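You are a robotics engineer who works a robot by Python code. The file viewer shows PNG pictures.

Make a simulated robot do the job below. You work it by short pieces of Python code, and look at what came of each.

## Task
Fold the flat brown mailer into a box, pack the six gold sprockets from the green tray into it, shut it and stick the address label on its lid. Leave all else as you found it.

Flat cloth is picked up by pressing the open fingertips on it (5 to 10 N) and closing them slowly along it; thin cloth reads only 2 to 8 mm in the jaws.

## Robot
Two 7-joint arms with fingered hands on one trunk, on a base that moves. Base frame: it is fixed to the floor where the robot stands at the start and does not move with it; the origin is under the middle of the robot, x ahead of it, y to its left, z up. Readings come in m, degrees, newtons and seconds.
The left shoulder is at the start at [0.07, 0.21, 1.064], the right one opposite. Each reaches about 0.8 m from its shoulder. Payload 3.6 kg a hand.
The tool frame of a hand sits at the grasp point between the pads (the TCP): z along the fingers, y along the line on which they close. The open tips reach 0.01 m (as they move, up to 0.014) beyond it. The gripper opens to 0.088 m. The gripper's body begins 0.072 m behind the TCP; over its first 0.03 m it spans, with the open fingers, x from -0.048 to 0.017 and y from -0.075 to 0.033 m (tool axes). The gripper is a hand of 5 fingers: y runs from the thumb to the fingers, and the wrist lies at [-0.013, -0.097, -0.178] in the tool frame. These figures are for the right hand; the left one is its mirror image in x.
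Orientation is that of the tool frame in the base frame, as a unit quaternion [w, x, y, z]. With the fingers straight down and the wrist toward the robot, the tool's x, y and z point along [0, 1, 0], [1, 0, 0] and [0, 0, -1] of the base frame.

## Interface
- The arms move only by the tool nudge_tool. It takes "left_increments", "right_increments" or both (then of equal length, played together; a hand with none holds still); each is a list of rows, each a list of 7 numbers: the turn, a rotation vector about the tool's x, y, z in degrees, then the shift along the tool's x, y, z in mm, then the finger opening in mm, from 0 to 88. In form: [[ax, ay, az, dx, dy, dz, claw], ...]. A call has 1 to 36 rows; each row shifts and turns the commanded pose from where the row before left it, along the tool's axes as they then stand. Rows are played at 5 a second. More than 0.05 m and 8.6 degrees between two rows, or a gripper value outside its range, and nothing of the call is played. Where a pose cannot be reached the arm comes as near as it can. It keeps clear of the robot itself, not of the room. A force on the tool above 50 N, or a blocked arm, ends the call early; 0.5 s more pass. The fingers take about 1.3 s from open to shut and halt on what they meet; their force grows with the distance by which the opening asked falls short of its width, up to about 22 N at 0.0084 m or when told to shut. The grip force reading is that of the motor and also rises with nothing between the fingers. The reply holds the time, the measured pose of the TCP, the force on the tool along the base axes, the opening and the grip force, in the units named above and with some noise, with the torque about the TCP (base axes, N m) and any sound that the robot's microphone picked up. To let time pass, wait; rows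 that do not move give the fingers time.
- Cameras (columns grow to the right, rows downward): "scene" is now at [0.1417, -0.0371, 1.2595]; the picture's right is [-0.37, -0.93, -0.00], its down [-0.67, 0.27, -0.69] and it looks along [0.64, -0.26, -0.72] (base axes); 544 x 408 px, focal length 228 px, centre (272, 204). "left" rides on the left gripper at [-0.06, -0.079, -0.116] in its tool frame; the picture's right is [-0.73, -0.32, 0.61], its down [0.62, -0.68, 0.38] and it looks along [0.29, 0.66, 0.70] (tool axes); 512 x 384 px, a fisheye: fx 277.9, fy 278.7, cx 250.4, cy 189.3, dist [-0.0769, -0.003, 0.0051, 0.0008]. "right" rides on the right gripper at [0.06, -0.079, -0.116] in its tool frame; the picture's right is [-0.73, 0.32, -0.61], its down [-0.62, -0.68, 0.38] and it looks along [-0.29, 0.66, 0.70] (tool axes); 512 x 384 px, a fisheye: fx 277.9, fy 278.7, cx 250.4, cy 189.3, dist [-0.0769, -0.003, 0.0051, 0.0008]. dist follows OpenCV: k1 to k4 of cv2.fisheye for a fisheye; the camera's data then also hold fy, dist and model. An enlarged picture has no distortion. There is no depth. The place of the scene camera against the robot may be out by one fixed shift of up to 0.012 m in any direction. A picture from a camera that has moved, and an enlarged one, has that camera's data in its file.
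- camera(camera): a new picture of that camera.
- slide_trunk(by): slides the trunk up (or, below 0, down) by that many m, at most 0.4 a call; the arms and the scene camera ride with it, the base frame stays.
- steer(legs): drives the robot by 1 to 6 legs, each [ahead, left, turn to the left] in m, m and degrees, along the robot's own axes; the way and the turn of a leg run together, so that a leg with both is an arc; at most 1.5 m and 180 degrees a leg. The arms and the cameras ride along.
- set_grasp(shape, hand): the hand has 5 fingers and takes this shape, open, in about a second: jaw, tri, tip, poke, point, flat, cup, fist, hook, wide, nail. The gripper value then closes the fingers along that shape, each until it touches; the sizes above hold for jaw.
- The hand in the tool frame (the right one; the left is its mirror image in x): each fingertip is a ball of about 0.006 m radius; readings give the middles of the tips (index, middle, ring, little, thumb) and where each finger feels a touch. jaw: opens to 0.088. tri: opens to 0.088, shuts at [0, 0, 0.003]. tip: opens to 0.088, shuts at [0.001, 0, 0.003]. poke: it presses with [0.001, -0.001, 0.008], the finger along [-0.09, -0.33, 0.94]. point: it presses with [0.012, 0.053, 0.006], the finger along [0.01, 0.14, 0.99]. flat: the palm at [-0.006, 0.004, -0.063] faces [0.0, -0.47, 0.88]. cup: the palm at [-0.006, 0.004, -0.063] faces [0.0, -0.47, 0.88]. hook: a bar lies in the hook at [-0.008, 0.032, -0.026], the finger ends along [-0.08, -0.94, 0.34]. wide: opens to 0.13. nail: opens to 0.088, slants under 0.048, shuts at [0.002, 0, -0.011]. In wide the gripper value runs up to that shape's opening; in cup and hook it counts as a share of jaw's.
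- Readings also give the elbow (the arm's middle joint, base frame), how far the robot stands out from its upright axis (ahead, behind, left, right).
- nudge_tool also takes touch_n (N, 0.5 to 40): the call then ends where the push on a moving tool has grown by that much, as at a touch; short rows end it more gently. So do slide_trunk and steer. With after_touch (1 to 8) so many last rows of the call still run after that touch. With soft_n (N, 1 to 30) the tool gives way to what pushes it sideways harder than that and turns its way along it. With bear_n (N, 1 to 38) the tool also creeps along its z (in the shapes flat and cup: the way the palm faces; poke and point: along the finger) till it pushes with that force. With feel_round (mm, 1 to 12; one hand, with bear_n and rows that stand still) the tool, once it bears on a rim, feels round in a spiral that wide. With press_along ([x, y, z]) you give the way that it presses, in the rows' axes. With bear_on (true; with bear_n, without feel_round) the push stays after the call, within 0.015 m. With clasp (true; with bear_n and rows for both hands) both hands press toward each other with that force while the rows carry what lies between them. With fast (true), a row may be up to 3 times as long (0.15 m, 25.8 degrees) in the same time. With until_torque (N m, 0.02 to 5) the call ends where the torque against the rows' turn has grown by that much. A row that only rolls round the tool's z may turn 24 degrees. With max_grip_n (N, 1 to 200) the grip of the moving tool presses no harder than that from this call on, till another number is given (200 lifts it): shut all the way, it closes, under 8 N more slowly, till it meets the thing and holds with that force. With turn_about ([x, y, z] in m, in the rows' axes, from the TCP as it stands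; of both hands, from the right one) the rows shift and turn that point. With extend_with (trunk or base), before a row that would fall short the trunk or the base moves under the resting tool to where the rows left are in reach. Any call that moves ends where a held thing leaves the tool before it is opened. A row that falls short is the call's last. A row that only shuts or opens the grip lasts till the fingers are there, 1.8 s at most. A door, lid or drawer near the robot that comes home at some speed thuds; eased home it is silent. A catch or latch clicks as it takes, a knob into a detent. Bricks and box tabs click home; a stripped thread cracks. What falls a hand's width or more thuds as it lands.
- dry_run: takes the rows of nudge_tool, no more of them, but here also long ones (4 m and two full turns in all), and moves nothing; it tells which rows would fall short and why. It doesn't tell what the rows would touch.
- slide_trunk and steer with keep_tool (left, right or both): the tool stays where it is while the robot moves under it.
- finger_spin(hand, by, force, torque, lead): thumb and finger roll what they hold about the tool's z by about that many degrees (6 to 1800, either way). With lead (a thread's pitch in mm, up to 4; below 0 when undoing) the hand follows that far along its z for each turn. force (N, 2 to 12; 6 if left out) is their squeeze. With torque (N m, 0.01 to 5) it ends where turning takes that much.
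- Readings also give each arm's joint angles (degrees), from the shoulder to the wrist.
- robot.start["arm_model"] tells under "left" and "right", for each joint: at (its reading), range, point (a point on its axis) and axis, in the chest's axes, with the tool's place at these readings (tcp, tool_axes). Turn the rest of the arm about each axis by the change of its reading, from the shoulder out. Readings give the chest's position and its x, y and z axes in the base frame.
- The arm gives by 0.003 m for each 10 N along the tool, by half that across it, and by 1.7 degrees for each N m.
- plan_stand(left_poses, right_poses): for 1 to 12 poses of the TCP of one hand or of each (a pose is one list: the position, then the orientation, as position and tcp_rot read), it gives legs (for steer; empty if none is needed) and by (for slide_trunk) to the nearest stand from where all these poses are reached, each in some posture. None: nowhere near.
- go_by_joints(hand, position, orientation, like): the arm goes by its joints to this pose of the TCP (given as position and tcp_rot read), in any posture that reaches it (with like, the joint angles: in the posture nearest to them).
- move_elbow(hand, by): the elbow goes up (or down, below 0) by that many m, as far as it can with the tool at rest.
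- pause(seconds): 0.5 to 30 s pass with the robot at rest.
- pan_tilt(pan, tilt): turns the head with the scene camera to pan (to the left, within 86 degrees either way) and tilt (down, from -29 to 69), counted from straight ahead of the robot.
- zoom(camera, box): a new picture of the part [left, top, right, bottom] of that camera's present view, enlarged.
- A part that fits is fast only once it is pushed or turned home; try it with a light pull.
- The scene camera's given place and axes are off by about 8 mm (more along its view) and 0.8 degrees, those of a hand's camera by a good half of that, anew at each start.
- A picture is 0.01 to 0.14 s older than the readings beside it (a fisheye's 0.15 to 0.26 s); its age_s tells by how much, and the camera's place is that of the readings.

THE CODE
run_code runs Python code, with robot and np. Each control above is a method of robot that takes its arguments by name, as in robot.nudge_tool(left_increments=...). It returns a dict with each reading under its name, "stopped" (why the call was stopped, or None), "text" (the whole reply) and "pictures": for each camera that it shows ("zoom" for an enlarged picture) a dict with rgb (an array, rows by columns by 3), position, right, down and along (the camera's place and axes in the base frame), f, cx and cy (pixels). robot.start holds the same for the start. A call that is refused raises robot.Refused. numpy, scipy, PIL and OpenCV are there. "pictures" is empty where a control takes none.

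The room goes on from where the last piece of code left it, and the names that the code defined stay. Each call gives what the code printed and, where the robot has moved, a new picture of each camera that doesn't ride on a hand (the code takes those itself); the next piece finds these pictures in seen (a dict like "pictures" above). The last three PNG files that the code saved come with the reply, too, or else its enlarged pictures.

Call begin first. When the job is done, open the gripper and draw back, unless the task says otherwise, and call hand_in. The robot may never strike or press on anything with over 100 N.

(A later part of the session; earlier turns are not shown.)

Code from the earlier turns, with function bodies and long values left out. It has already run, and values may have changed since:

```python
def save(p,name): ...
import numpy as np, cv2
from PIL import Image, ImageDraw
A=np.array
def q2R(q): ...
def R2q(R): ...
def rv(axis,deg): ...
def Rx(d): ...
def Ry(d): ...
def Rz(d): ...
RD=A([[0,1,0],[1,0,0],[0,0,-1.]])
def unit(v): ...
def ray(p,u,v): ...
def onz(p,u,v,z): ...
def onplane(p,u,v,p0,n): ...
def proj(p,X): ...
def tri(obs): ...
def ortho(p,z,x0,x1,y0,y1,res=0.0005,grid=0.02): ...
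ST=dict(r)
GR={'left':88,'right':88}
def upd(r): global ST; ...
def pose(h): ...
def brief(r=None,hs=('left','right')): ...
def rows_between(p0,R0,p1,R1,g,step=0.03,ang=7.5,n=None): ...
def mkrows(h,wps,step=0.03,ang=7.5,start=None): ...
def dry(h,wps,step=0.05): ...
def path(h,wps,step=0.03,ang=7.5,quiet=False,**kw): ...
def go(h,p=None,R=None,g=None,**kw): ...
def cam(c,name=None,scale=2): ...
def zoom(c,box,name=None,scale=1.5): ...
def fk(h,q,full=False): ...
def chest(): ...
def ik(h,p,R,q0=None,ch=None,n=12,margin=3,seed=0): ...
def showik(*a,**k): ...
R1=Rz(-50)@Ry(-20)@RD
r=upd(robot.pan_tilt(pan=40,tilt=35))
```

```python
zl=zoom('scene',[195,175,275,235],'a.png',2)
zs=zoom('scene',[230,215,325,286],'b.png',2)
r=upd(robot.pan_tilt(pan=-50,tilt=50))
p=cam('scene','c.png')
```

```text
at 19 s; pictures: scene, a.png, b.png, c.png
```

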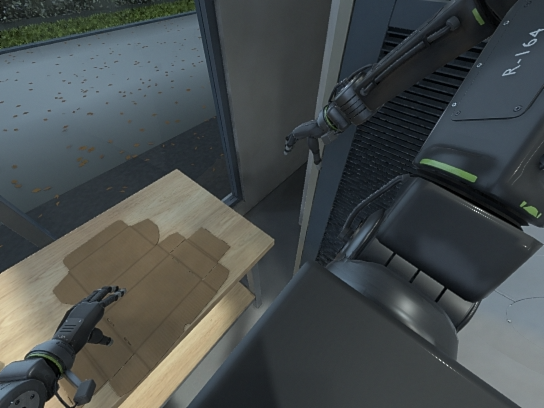

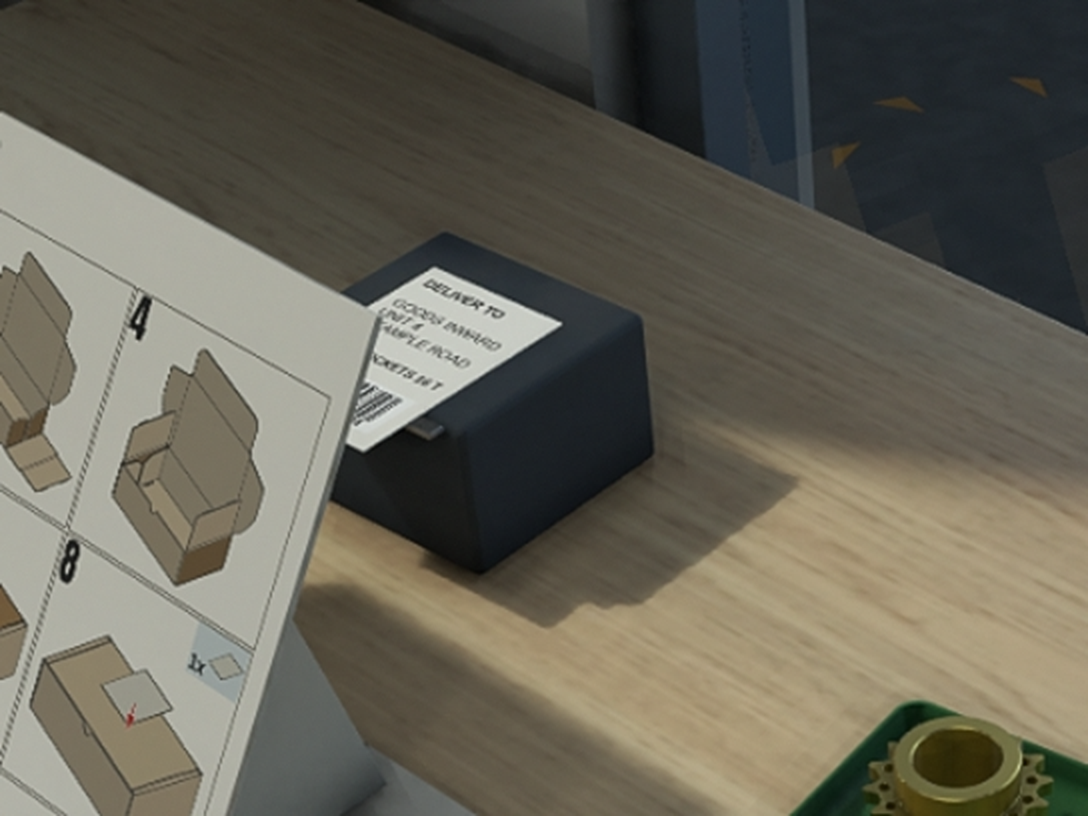

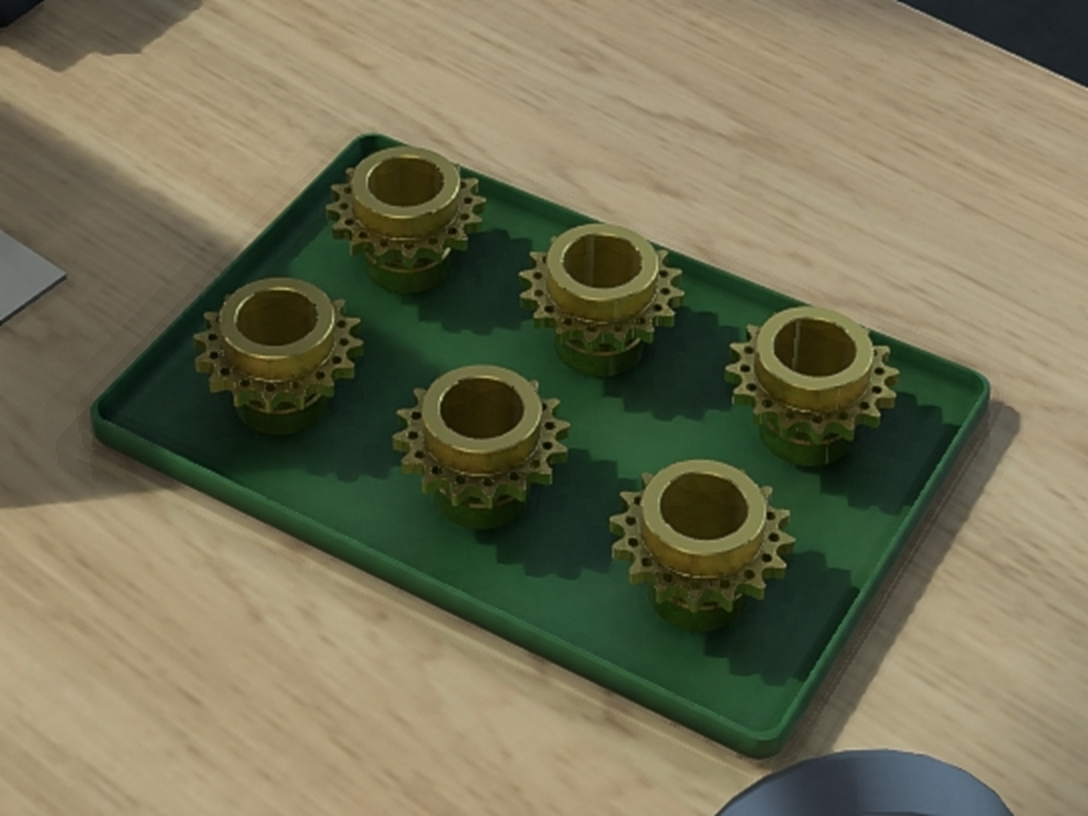

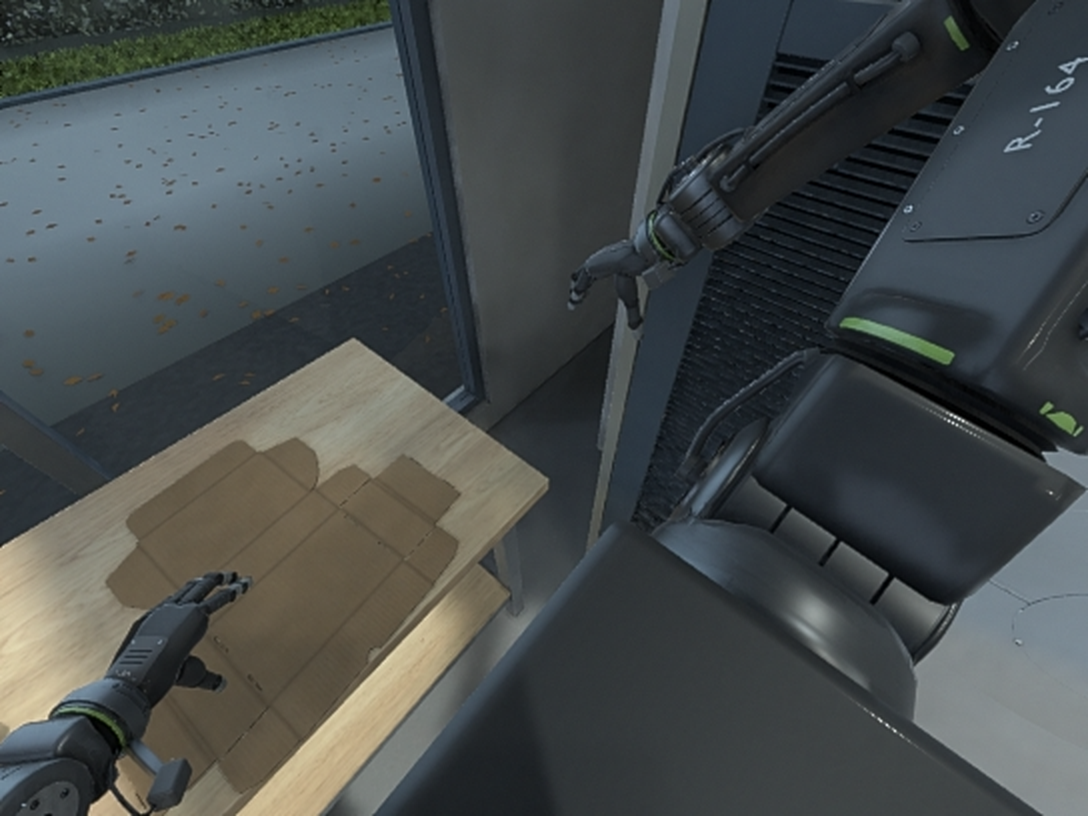

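```python
for uv in [(592,555),(612,325),(484,425),(515,612)]:
    print(uv,onz(p,uv[0]/2,uv[1]/2,0.0))
for uv in [(549,480),(352,338)]:
    print(uv,onz(p,uv[0]/2,uv[1]/2,0.795))
print(chest()); print(ST['right_elbow'],ST['right_joint angles'])
go('left',[0.45,-0.02,1.03],Rz(-25)@Ry(-20)@RD)
r=upd(robot.pan_tilt(pan=0,tilt=55))
p=cam('scene','a.png')
```

```text
(592, 555) [ 0.4394 -0.9606  0.    ]
(612, 325) [ 1.0939 -2.0251  0.    ]
(484, 425) [ 1.1354 -1.1237  0.    ]
(515, 612) [ 0.5169 -0.6473  0.    ]
(549, 480) [ 0.4482 -0.7254  0.795 ]
(352, 338) [ 1.0818 -0.721   0.795 ]
(array([ 0.053 , -0.3032,  1.3632]), array([[ 1.    , -0.0029,  0.0014],
       [ 0.0029,  1.    , -0.0009],
       [-0.0014,  0.0009,  1.    ]]))
[0.1163, -0.721, 1.5882] [6.5, 140.8, -50.9, 124.3, 20.6, 8.2, 98.9]
left p [0.4501, -0.0206, 1.029] q [0.149, 0.83, 0.529, 0.096] F [0.0, -0.1, -0.9] op 0.0877 gf 0.0
   None ['time: 21.5', "left joints allow a turn about the tool's z of: [20.0, -80.0]"]
at 23 s; pictures: scene, a.png
```

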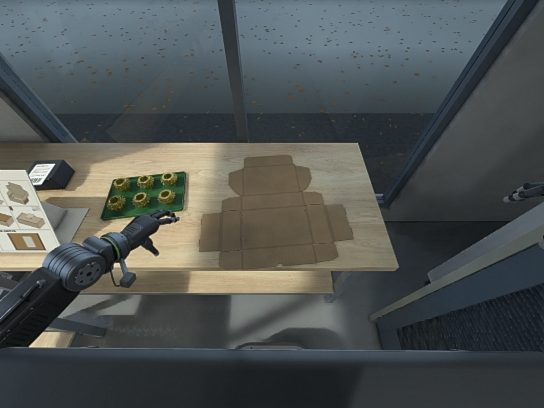

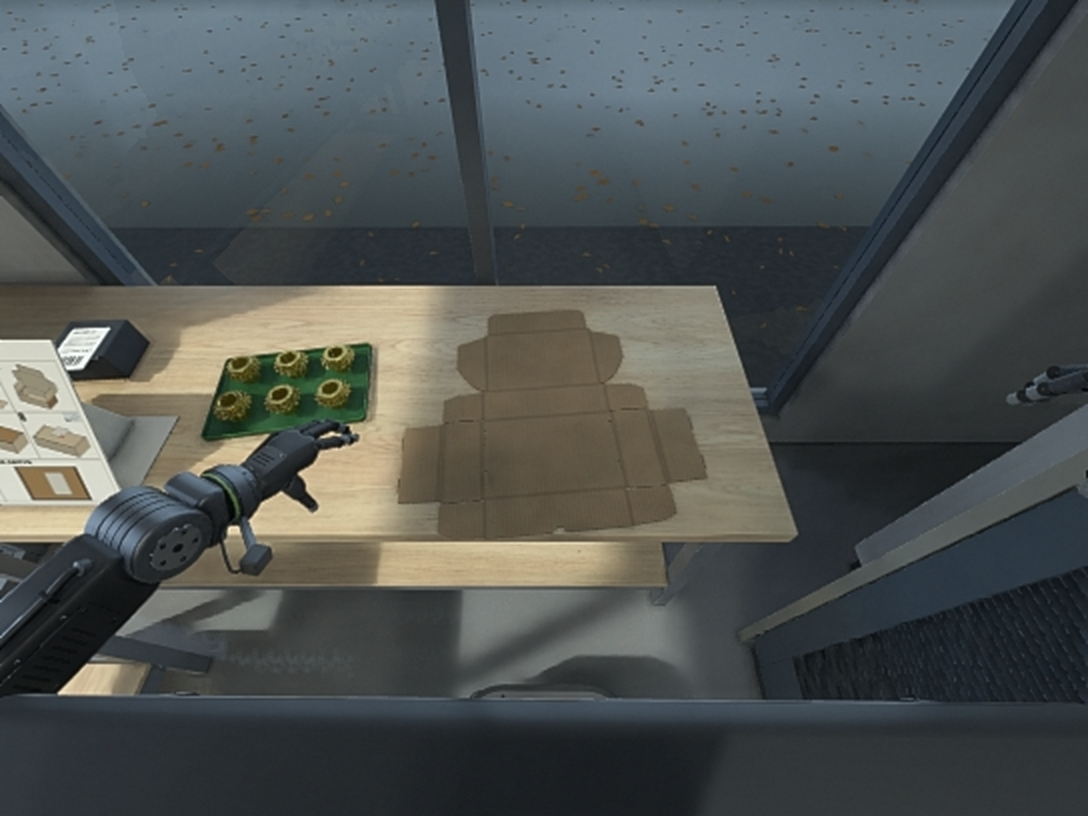

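```python
go('right',[0.42,-0.62,1.05],Rz(25)@Ry(-20)@RD)
print(ST['right_elbow'],ST['right_joint angles'])
r=upd(robot.move_elbow(hand='right',by=-0.25));print(ST['right_elbow'],ST['right_joint angles'])
ZB=zoom('scene',[190,148,366,280],'a.png',2)
ortho(ZB,0.797,0.42,1.03,-0.65,0.03,res=0.0006,grid=0.05).save('b.png')
```

```text
right p [0.4197, -0.621, 1.0505] q [0.093, 0.528, 0.831, 0.146] F [0.3, -0.7, -0.7] op 0.0879 gf 0.0
   None ['time: 25.7', "right joints allow a turn about the tool's z of: [70.0, -220.0]"]
[0.0854, -0.8164, 1.3603] [76.6, 101.2, -120.3, 129.9, -30.7, -10.0, 98.0]
[0.051, -0.8104, 1.3195] [108.2, 108.8, -145.5, 129.6, 31.6, -10.0, 30.0]
at 27 s; pictures: scene, a.png, b.png
```

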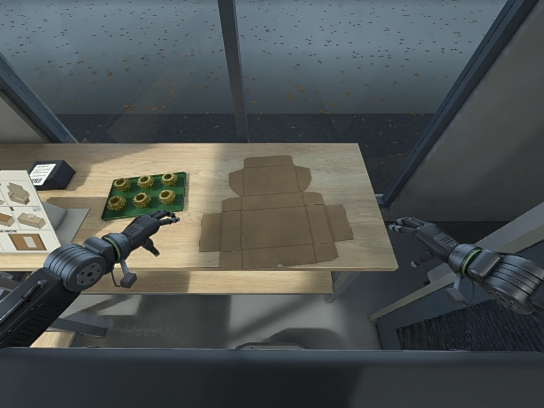

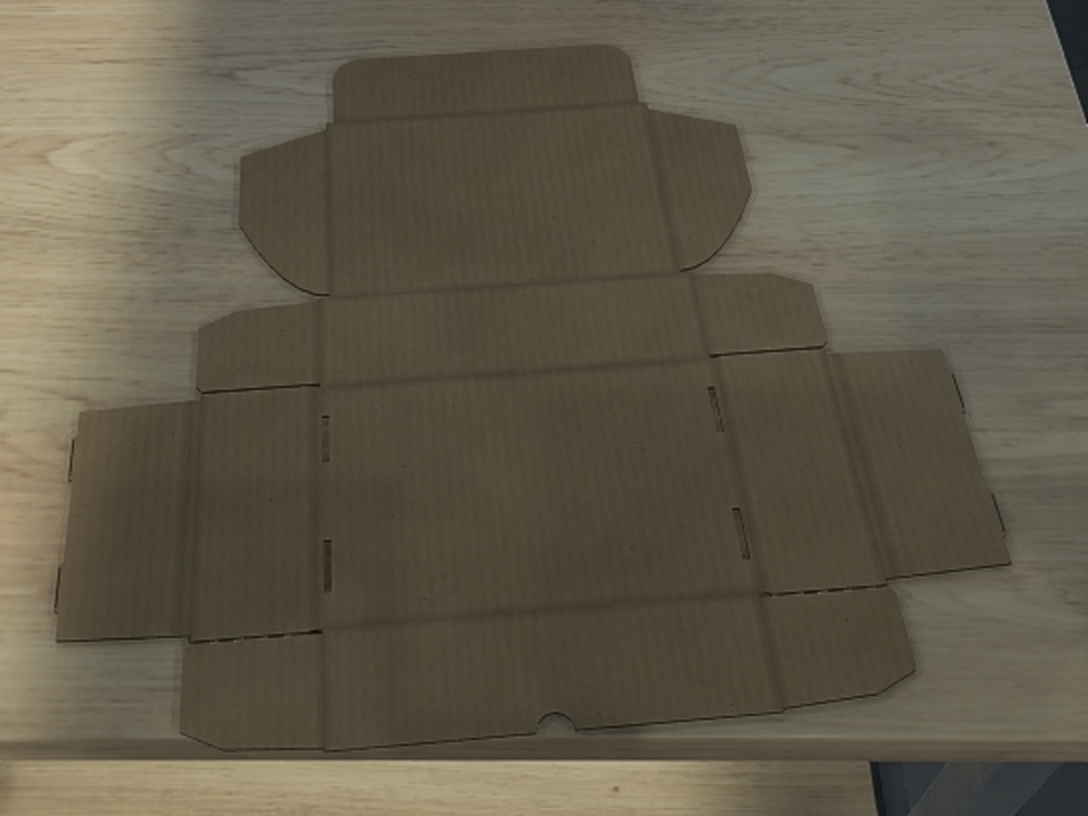

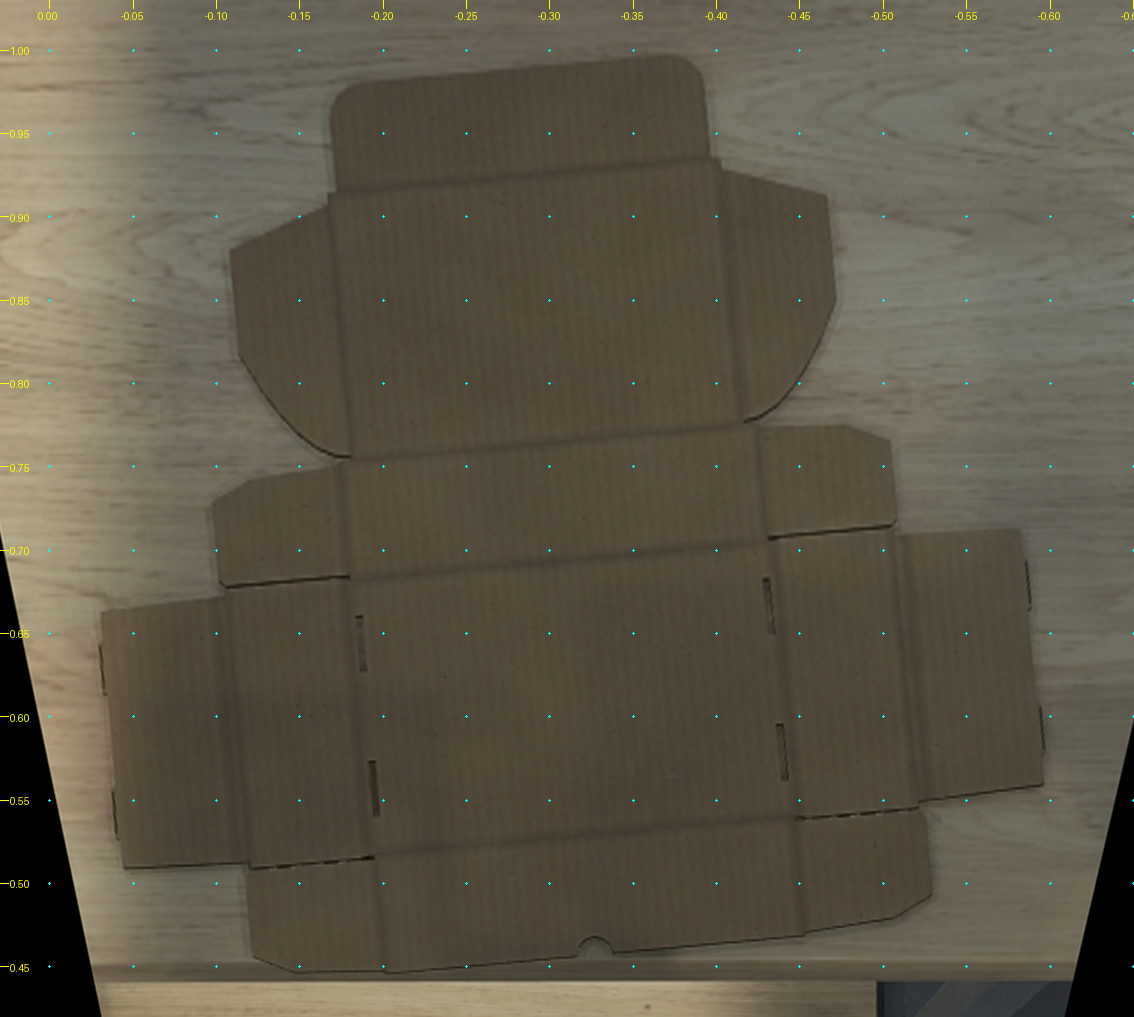

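```python
def gj(h,p,R,like=None):
    kw={} if like is None else {'like':[float(x) for x in like]}
    r=upd(robot.go_by_joints(hand=h,position=[float(x) for x in p],orientation=R2q(R),**kw)); brief(r,(h,)); print(r[h+'_joint angles'],r[h+'_elbow']); return r
Rr=Rz(25)@Ry(-20)@RD
o=showik('right',[0.48,-0.52,0.98],Rr,n=10)
o=showik('right',[0.40,-0.45,0.76],Rz(20)@Ry(-20)@RD,n=10)
```

```text
q [ 24.  71. -69. 120. -17. -27.  81.] margin 24 elbow [ 0.18 -0.79  1.26]
  q [ -1.  64. -39. 120.   2. -25.  53.] margin 24 elbow [ 0.14 -0.78  1.21]
  q [-16.   4.  14. 120.  42. -59. -40.] margin 22 elbow [ 0.06 -0.54  1.07]
  q [ -12.   54.  -22.  120. -161.   28. -154.] margin 3 elbow [ 0.11 -0.75  1.17]
  q [ -9.  31. -46.  81. -80. -18. 110.] margin 54 elbow [ 0.1  -0.65  1.09]
  q [-16.  23. -32.  81. -87.  -9. 106.] margin 46 elbow [ 0.07 -0.62  1.08]
  q [-20.  16. -21.  81.  40.   0. -31.] margin 39 elbow [ 0.05 -0.59  1.08]
  q [ 21.  39. -97.  81. -63. -45. 127.] margin 36 elbow [ 0.21 -0.68  1.13]
  q [-22.  -5.   6.  81.  78. -22. -94.] margin 18 elbow [ 0.03 -0.49  1.07]
at 27 s; pictures: none, as the robot has not moved
```

```python
gj('right',[0.48,-0.52,0.98],Rr,like=[-10,25,-12,120,35,-45,-5])
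path('right',[([0.38,-0.47,0.92],Rz(10)@Ry(-25)@RD),([0.385,-0.45,0.78],)])
PR=cam('right','a.png'); print(PR['position'])
```

```text
right p [0.4796, -0.5204, 0.9792] q [0.092, 0.53, 0.83, 0.146] F [0.4, -0.5, -0.7] op 0.0879 gf 0.0
   None ['time: 30.8']
[-19.1, 33.6, -3.7, 120.7, 37.8, -38.7, -9.0] [0.0661, -0.6786, 1.1127]
right p [0.3843, -0.4508, 0.7795] q [0.141, 0.627, 0.748, 0.167] F [-0.4, 0.6, 0.0] op 0.0879 gf 0.1
   None ['time: 33.2', "right joints allow a turn about the tool's z of: [10.0, -120.0]"]
[ 0.2556 -0.4116  0.8522]
at 33 s; pictures: scene, a.png
```

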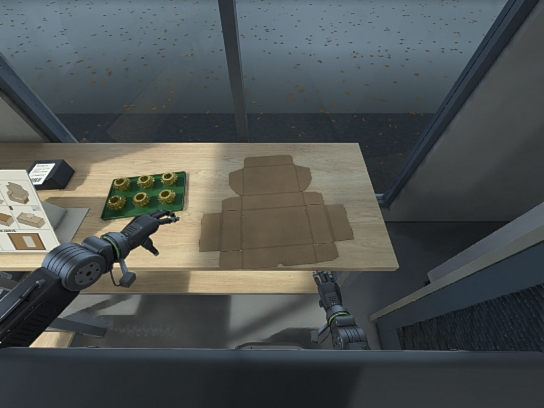

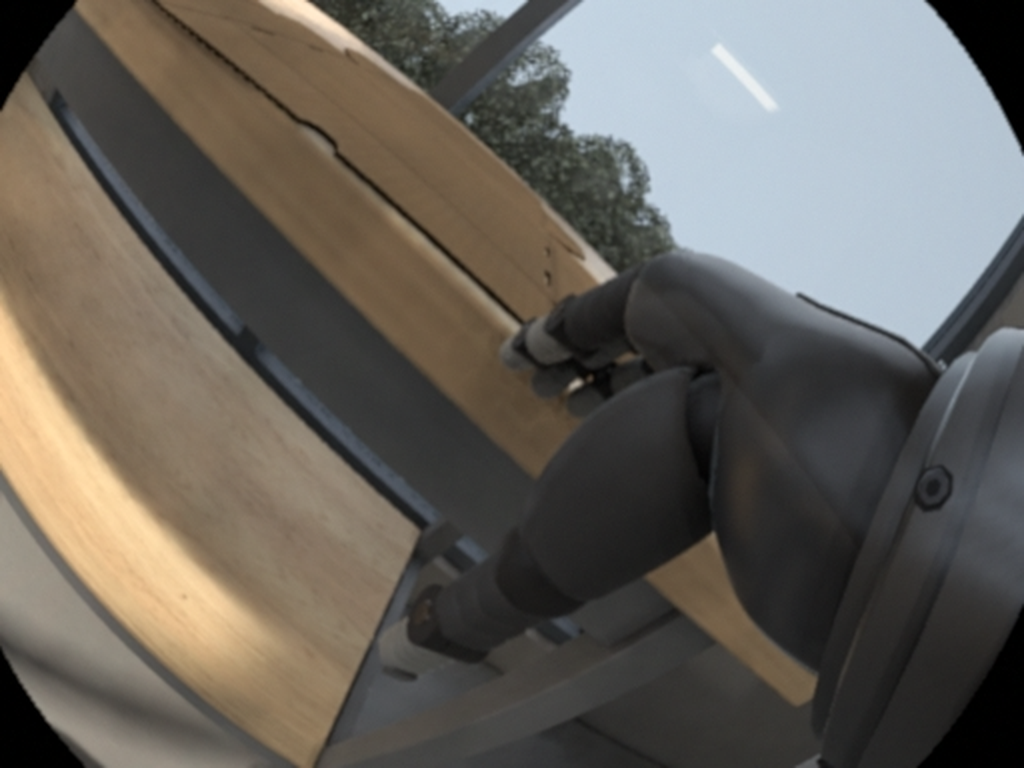

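```python
def upright(p,target,fov=40,W=1000,H=700,up=(0,0,1)):
    o=A(p['position']); al=unit(A(target)-o); ri=unit(np.cross(al,up)); dn=np.cross(al,ri); f=W/2/np.tan(np.radians(fov/2))
    u,v=np.meshgrid(np.arange(W)-W/2,np.arange(H)-H/2)
    X=o+al+u[...,None]/f*ri+v[...,None]/f*dn
    uv=proj(p,X).astype(np.float32)
    im=cv2.remap(p['rgb'],uv[...,0],uv[...,1],cv2.INTER_CUBIC)
    return dict(rgb=im,position=o,right=ri,down=dn,along=al,f=f,cx=W/2,cy=H/2)
def look(c,target,half=0.12,name='a.png',W=1000,H=750,gain=1.0,up=(0,0,1)):
    """zoomed, upright picture of a world point; half = half width in m"""
    p=robot.camera(camera=c)['pictures'][c]
    o=A(p['position']); dist=np.linalg.norm(A(target)-o); ang=np.arctan(half/dist)
    al=unit(A(target)-o); ri=unit(np.cross(al,up)); dn=np.cross(al,ri)
    pts=[A(target)+a*half*ri+b*half*H/W*dn for a in(-1,0,1) for b in(-1,0,1)]
    uv=proj(p,A(pts)); h,w=p['rgb'].shape[:2]
    box=[max(0,uv[:,0].min()),max(0,uv[:,1].min()),min(w,uv[:,0].max()),min(h,uv[:,1].max())]
    src=p
    if (box[2]-box[0])<0.6*w and (box[3]-box[1])<0.7*h and box[2]-box[0]>8 and box[3]-box[1]>8:
        src=zoom(c,box)
    q=upright(src,target,2*np.degrees(ang),W,H,up)
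    if gain!=1: q['rgb']=np.clip(q['rgb'].astype(float)*gain,0,255).astype(np.uint8)
    if name: save(q,name)
    return q
q=look('right',[0.47,-0.33,0.797],0.07,'a.png')
q=look('right',[0.62,-0.12,0.797],0.14,'b.png')
q=look('right',[0.75,-0.42,0.797],0.14,'c.png')
```

```text
at 33 s; pictures: a.png, b.png, c.png
```

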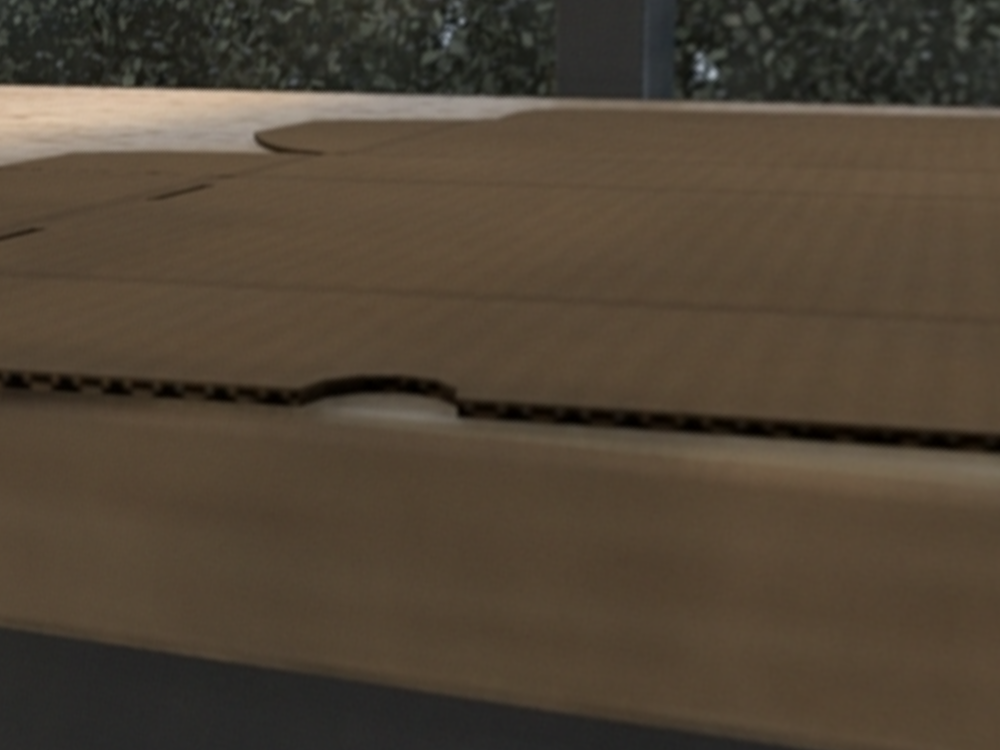

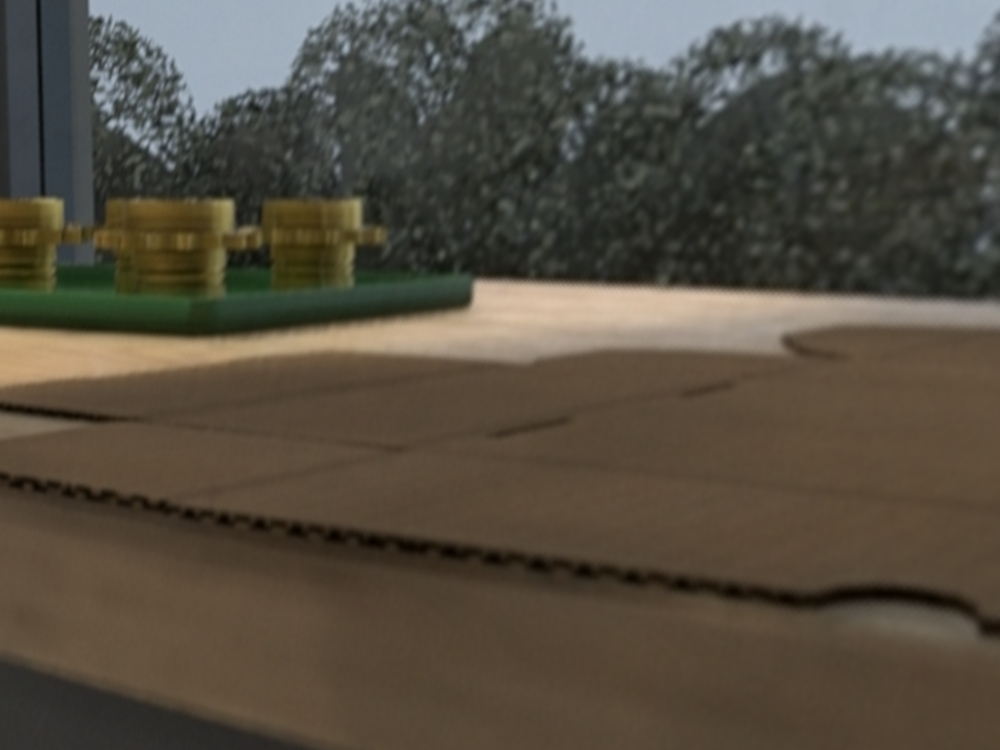

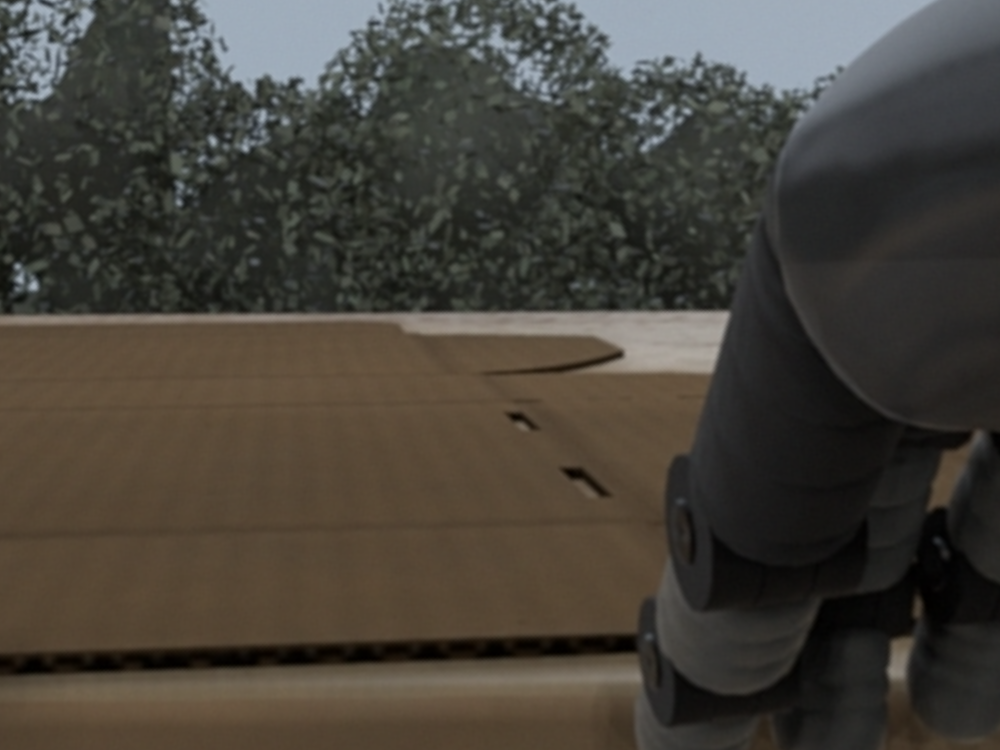

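```python
path('right',[([0.375,-0.46,0.92],),([0.55,-0.35,1.10],Rz(70)@Ry(-20)@RD)])
go('left',[0.42,0.02,1.03],Rz(-25)@Ry(-20)@RD)
ims=[]
def shape(h,s):
    r=upd(robot.set_grasp(shape=s,hand=h)); GR[h]=88; return r
pc,Rc=pose('right')
for s in ['jaw','tip','nail','poke','point','flat','hook','fist']:
    r=shape('right',s); print(s,r['right_fingertips'],r['right_opening'])
    q=look('scene',pc+Rc@A([0,-0.02,-0.05]),0.12,None,W=400,H=400,gain=1.5)
    im=Image.fromarray(q['rgb']); d=ImageDraw.Draw(im); d.text((5,5),s,fill=(255,255,0))
    for t in r['right_fingertips']:
        u,v=proj(q,pc+Rc@A(t)); d.ellipse([u-2,v-2,u+2,v+2],fill=(255,0,0))
    ims.append(A(im))
Image.fromarray(np.vstack([np.hstack(ims[:4]),np.hstack(ims[4:])])).save('a.png')
```

```text
right p [0.5512, -0.3485, 1.099] q [0.029, 0.17, 0.97, 0.17] F [0.8, 0.5, -0.5] op 0.0879 gf 0.0
   None ['time: 36.8', "right joints allow a turn about the tool's z of: [60.0, -150.0]"]
left p [0.4209, 0.0202, 1.0315] q [0.144, 0.831, 0.529, 0.092] F [0.5, 0.2, -0.6] op 0.0877 gf 0.0
   None ['time: 38.4', "left joints allow a turn about the tool's z of: [0.0, -80.0]"]
jaw [[0.0042, 0.0484, 0.0023], [-0.0093, 0.0494, 0.0033], [-0.0216, 0.0505, -0.0004], [-0.0361, 0.0479, -0.0162], [-0.0003, -0.0501, 0.0012]] 0.0879
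tip [[0.001, 0.0492, 0.0023], [-0.0075, -0.0025, -0.0385], [-0.0204, -0.0062, -0.042], [-0.0314, -0.0071, -0.0486], [-0.0003, -0.0501, 0.0012]] 0.088
nail [[0.001, 0.0492, 0.0023], [-0.0067, -0.0026, -0.0398], [-0.0205, -0.006, -0.0456], [-0.0308, -0.0067, -0.0518], [-0.0003, -0.0501, 0.0012]] 0.088
poke [[0.0019, 0.0023, 0.0027], [-0.0068, -0.0027, -0.0367], [-0.0212, -0.0056, -0.0422], [-0.0323, -0.0073, -0.0462], [0.0087, 0.0015, -0.0334]] 0.0002
point [[0.0121, 0.0545, -0.0009], [-0.008, -0.0058, -0.0463], [-0.0204, -0.0075, -0.0499], [-0.0321, -0.0086, -0.0508], [0.0153, 0.0282, -0.0234]] 0.0002
flat [[0.0093, 0.0799, -0.0205], [-0.0093, 0.0835, -0.011], [-0.0264, 0.0723, -0.0115], [-0.0469, 0.0552, -0.0216], [0.0351, 0.0477, -0.0399]] 0.0807
hook [[0.0077, 0.0298, -0.0135], [-0.0089, 0.0336, -0.0067], [-0.0239, 0.0277, -0.0135], [-0.0403, 0.022, -0.0238], [0.0405, 0.0425, -0.0352]] 0.0402
fist [[0.0057, -0.0052, -0.0466], [-0.0079, -0.0063, -0.0459], [-0.0212, -0.0093, -0.0477], [-0.0326, -0.0079, -0.0509], [0.0172, 0.0179, -0.017]] 0.0
at 48 s; pictures: scene, a.png
```

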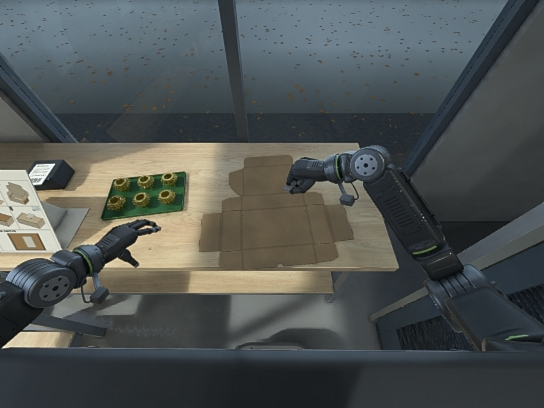

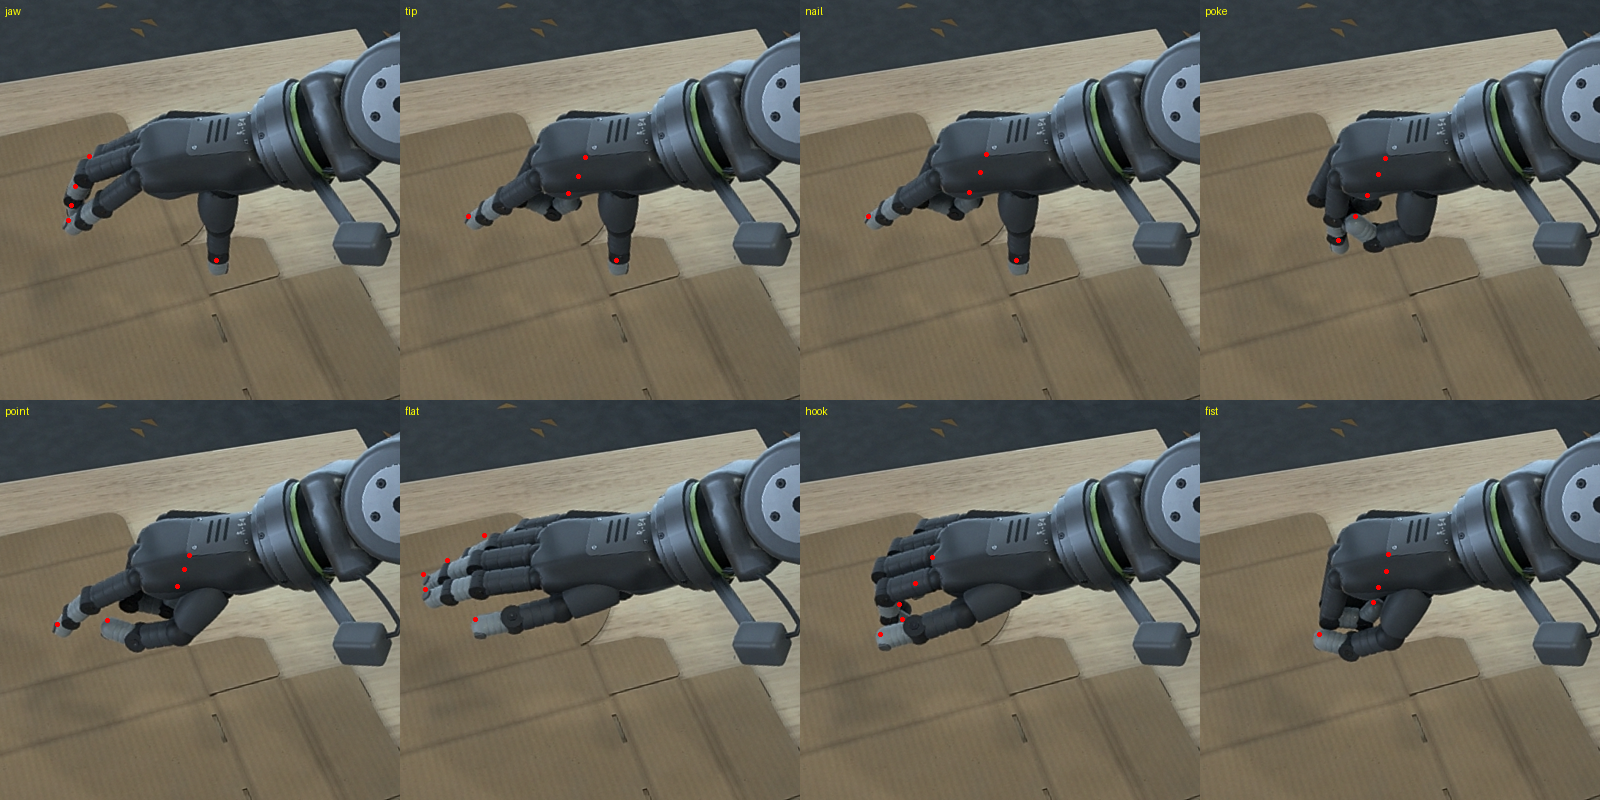

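```python
shape('right','poke')
print(ST['right_fingertips'])
Rp=Rz(30)@RD
GR['right']=0
go('right',[0.55,-0.64,0.88],Rp,quiet=True)
go('right',[0.55,-0.64,0.825],Rp)
print(ST['right_fingertips'])
r=go('right',[0.55,-0.64,0.785],Rp,step=0.002,touch_n=2)
print(r['text'])
```

```text
[[0.0013, 0.0041, 0.0043], [-0.0076, -0.0029, -0.038], [-0.021, -0.0054, -0.0435], [-0.0324, -0.0068, -0.0461], [0.0089, 0.001, -0.031]]
right p [0.5509, -0.6404, 0.8246] q [-0.001, 0.501, 0.865, 0.0] F [-0.1, 0.1, -0.1] op 0.0 gf 0.1
   None ['time: 53.6', "right joints allow a turn about the tool's z of: [150.0, -50.0]"]
[[0.0017, 0.0013, 0.0025], [-0.0089, -0.003, -0.039], [-0.0215, -0.006, -0.0462], [-0.0311, -0.0071, -0.0517], [0.0053, -0.002, -0.0343]]
right p [0.5508, -0.6398, 0.8103] q [-0.001, 0.501, 0.865, 0.0] F [0.0, -0.3, -0.9] op 0.0 gf 0.0
   stopped in row 9 (right hand): the force on the tool changed by as much as was asked; the commanded pose now lies on the row's line, as far along as the tool got ['time: 55.9', "right joints allow a turn about the tool's z of: [150.0, -40.0]", "stopped in row 9 (right hand): the force on the tool changed by as much as was asked; the commanded pose now lies on the row's line, as far along as the tool got"]
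time: 55.9
left_position: [0.4205, 0.0196, 1.0301]
left_tcp_rot: [0.142, 0.831, 0.53, 0.091]
left_force: [0.4, -0.3, -0.4]
left_wrist_torque: [0.03, 0.0, -0.01]
left_opening: 0.0877
left_gripper_force: 0.1
left_shape: jaw
left_fingertips: [[-0.0053, 0.049, 0.0016], [0.0086, 0.0505, 0.0029], [0.0229, 0.0501, -0.0002], [0.0357, 0.0484, -0.0167], [-0.0004, -0.0498, 0.0]]
left_joint angles: [-51.6, 58.8, 21.5, 127.1, 61.0, -20.2, -8.9]
left_elbow: [0.0213, 0.1763, 1.2494]
right_position: [0.5508, -0.6398, 0.8103]
right_tcp_rot: [-0.001, 0.501, 0.865, 0.0]
right_force: [0.0, -0.3, -0.9]
right_wrist_torque: [0.02, -0.01, -0.01]
right_opening: 0.0
right_gripper_force: 0.0
right_shape: poke
right_fingertips: [[0.0012, -0.0002, 0.0015], [-0.0089, -0.003, -0.039], [-0.0215, -0.006, -0.0462], [-0.0311, -0.0071, -0.0517], [0.0053, -0.0039, -0.0344]]
right_joint angles: [13.2, 32.8, -18.1, 60.0, 68.1, -40.2, -50.8]
right_elbow: [0.2104, -0.6692, 1.1181]
right joints allow a turn about the tool's z of: [150.0, -40.0]
trunk travel left (down, up): [-0.9, 0.04]
robot x, y, heading: [0.0473, -0.3029, 0.3]
stands out: [0.542, 0.267, 0.553, 0.456]
chest position: [0.0533, -0.3009, 1.3646]
chest axes: [[1.0, 0.0029, -0.0015], [-0.0029, 1.0, -0.0001], [0.0015, 0.0001, 1.0]]
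head pan, tilt: [0.0, 54.9]
stopped in row 9 (right hand): the force on the tool changed by as much as was asked; the commanded pose now lies on the row's line, as far along as the tool got
at 56 s; pictures: scene
```

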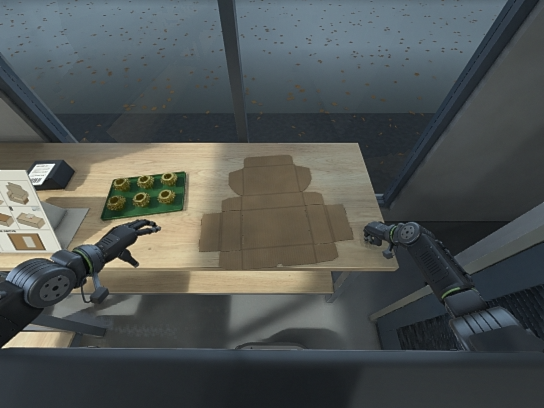

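```python
r=go('right',[0.55,-0.64,0.785],Rp,step=0.0015,touch_n=4)
print([ (k,v) for k,v in r.items() if 'touch' in k or 'tips' in k and 'right' in k])
r=upd(robot.pause(seconds=0.6)); brief(r,('right',)); print(r['right_fingertips'])
```

```text
right p [0.5519, -0.6397, 0.8084] q [-0.001, 0.499, 0.867, 0.0] F [-1.0, 0.5, 4.5] op 0.0 gf 0.0
   stopped in row 4 (right hand): the force on the tool changed by as much as was asked; the commanded pose now lies on the row's line, as far along as the tool got ['time: 57.3', "right joints allow a turn about the tool's z of: [150.0, -40.0]", "stopped in row 4 (right hand): the force on the tool changed by as much as was asked; the commanded pose now lies on the row's line, as far along as the tool got"]
[('right_fingertips', [[0.0019, -0.0002, 0.0017], [-0.0089, -0.003, -0.039], [-0.0215, -0.006, -0.0462], [-0.0311, -0.0071, -0.0517], [0.0047, -0.0031, -0.0349]]), ('right_touch', [[0.0056, 0.0002, 0.0087], None, None, None, None])]
right p [0.5516, -0.6397, 0.8086] q [-0.001, 0.499, 0.867, 0.0] F [-1.0, 0.1, 4.2] op 0.0 gf 0.0
   None ['time: 57.9']
[[0.0019, -0.0002, 0.0017], [-0.0089, -0.003, -0.039], [-0.0215, -0.006, -0.0462], [-0.0311, -0.0071, -0.0517], [0.0047, -0.0031, -0.0349]]
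at 58 s; pictures: scene
```

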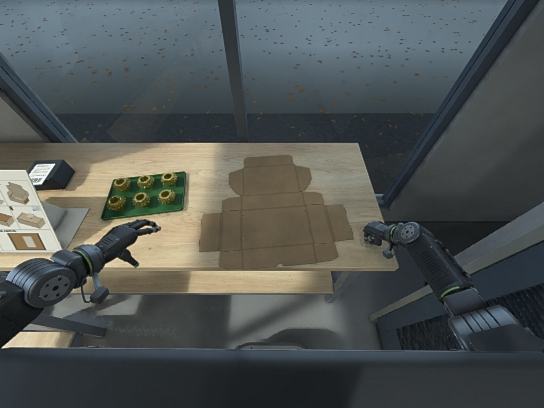

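```python
ZT=0.800
go('right',[0.55,-0.64,0.90],Rp,quiet=True)
CAL=[]
def calshot(c):
    upd(robot.pause(seconds=0.6)); CAL.append((c,cam(c)))
upd(robot.pause(seconds=0.6))
CAL.append(('scene',zoom('scene',[190,148,366,280])))
for p_,R_ in [([0.60,-0.45,0.92],Rz(20)@RD),([0.62,-0.38,0.90],Rz(70)@RD),([0.55,-0.42,0.88],Rz(-10)@Ry(-10)@RD),([0.72,-0.42,0.95],Rz(45)@Ry(10)@RD),([0.60,-0.52,0.88],Rz(0)@RD)]:
    go('right',p_,R_,quiet=True); print(ST['right_position'],ST['stopped']); calshot('right')
go('right',[0.48,-0.62,0.95],Rz(25)@Ry(-10)@RD,quiet=True)
for p_,R_ in [([0.60,-0.17,0.92],Rz(-20)@RD),([0.62,-0.24,0.90],Rz(-70)@RD),([0.55,-0.2,0.88],Rz(10)@Ry(-10)@RD),([0.72,-0.2,0.95],Rz(-45)@Ry(10)@RD),([0.60,-0.10,0.88],Rz(0)@RD)]:
    go('left',p_,R_,quiet=True); print(ST['left_position'],ST['stopped']); calshot('left')
print(ST['left_joint angles'])
ims=[A(ortho(p,0.803,0.42,1.03,-0.65,0.03,res=0.0017,grid=0.05)) for c,p in CAL]
ims.append(ims[0]*0)
Image.fromarray(np.vstack([np.hstack(ims[i*4:i*4+4]) for i in range(3)])).save('a.png')
```

```text
[0.6015, -0.4505, 0.9194] None
[0.6201, -0.3784, 0.9009] None
[0.5481, -0.4213, 0.8812] None
[0.7169, -0.4197, 0.9448] None
[0.5986, -0.5211, 0.8822] None
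[0.6005, -0.1712, 0.9181] None
[0.6206, -0.239, 0.9003] None
[0.5503, -0.1992, 0.8809] None
[0.7153, -0.2013, 0.9488] None
[0.5971, -0.1004, 0.8794] None
[19.0, 26.2, -34.8, 83.0, 12.2, -53.5, 34.4]
at 90 s; pictures: scene, a.png
```

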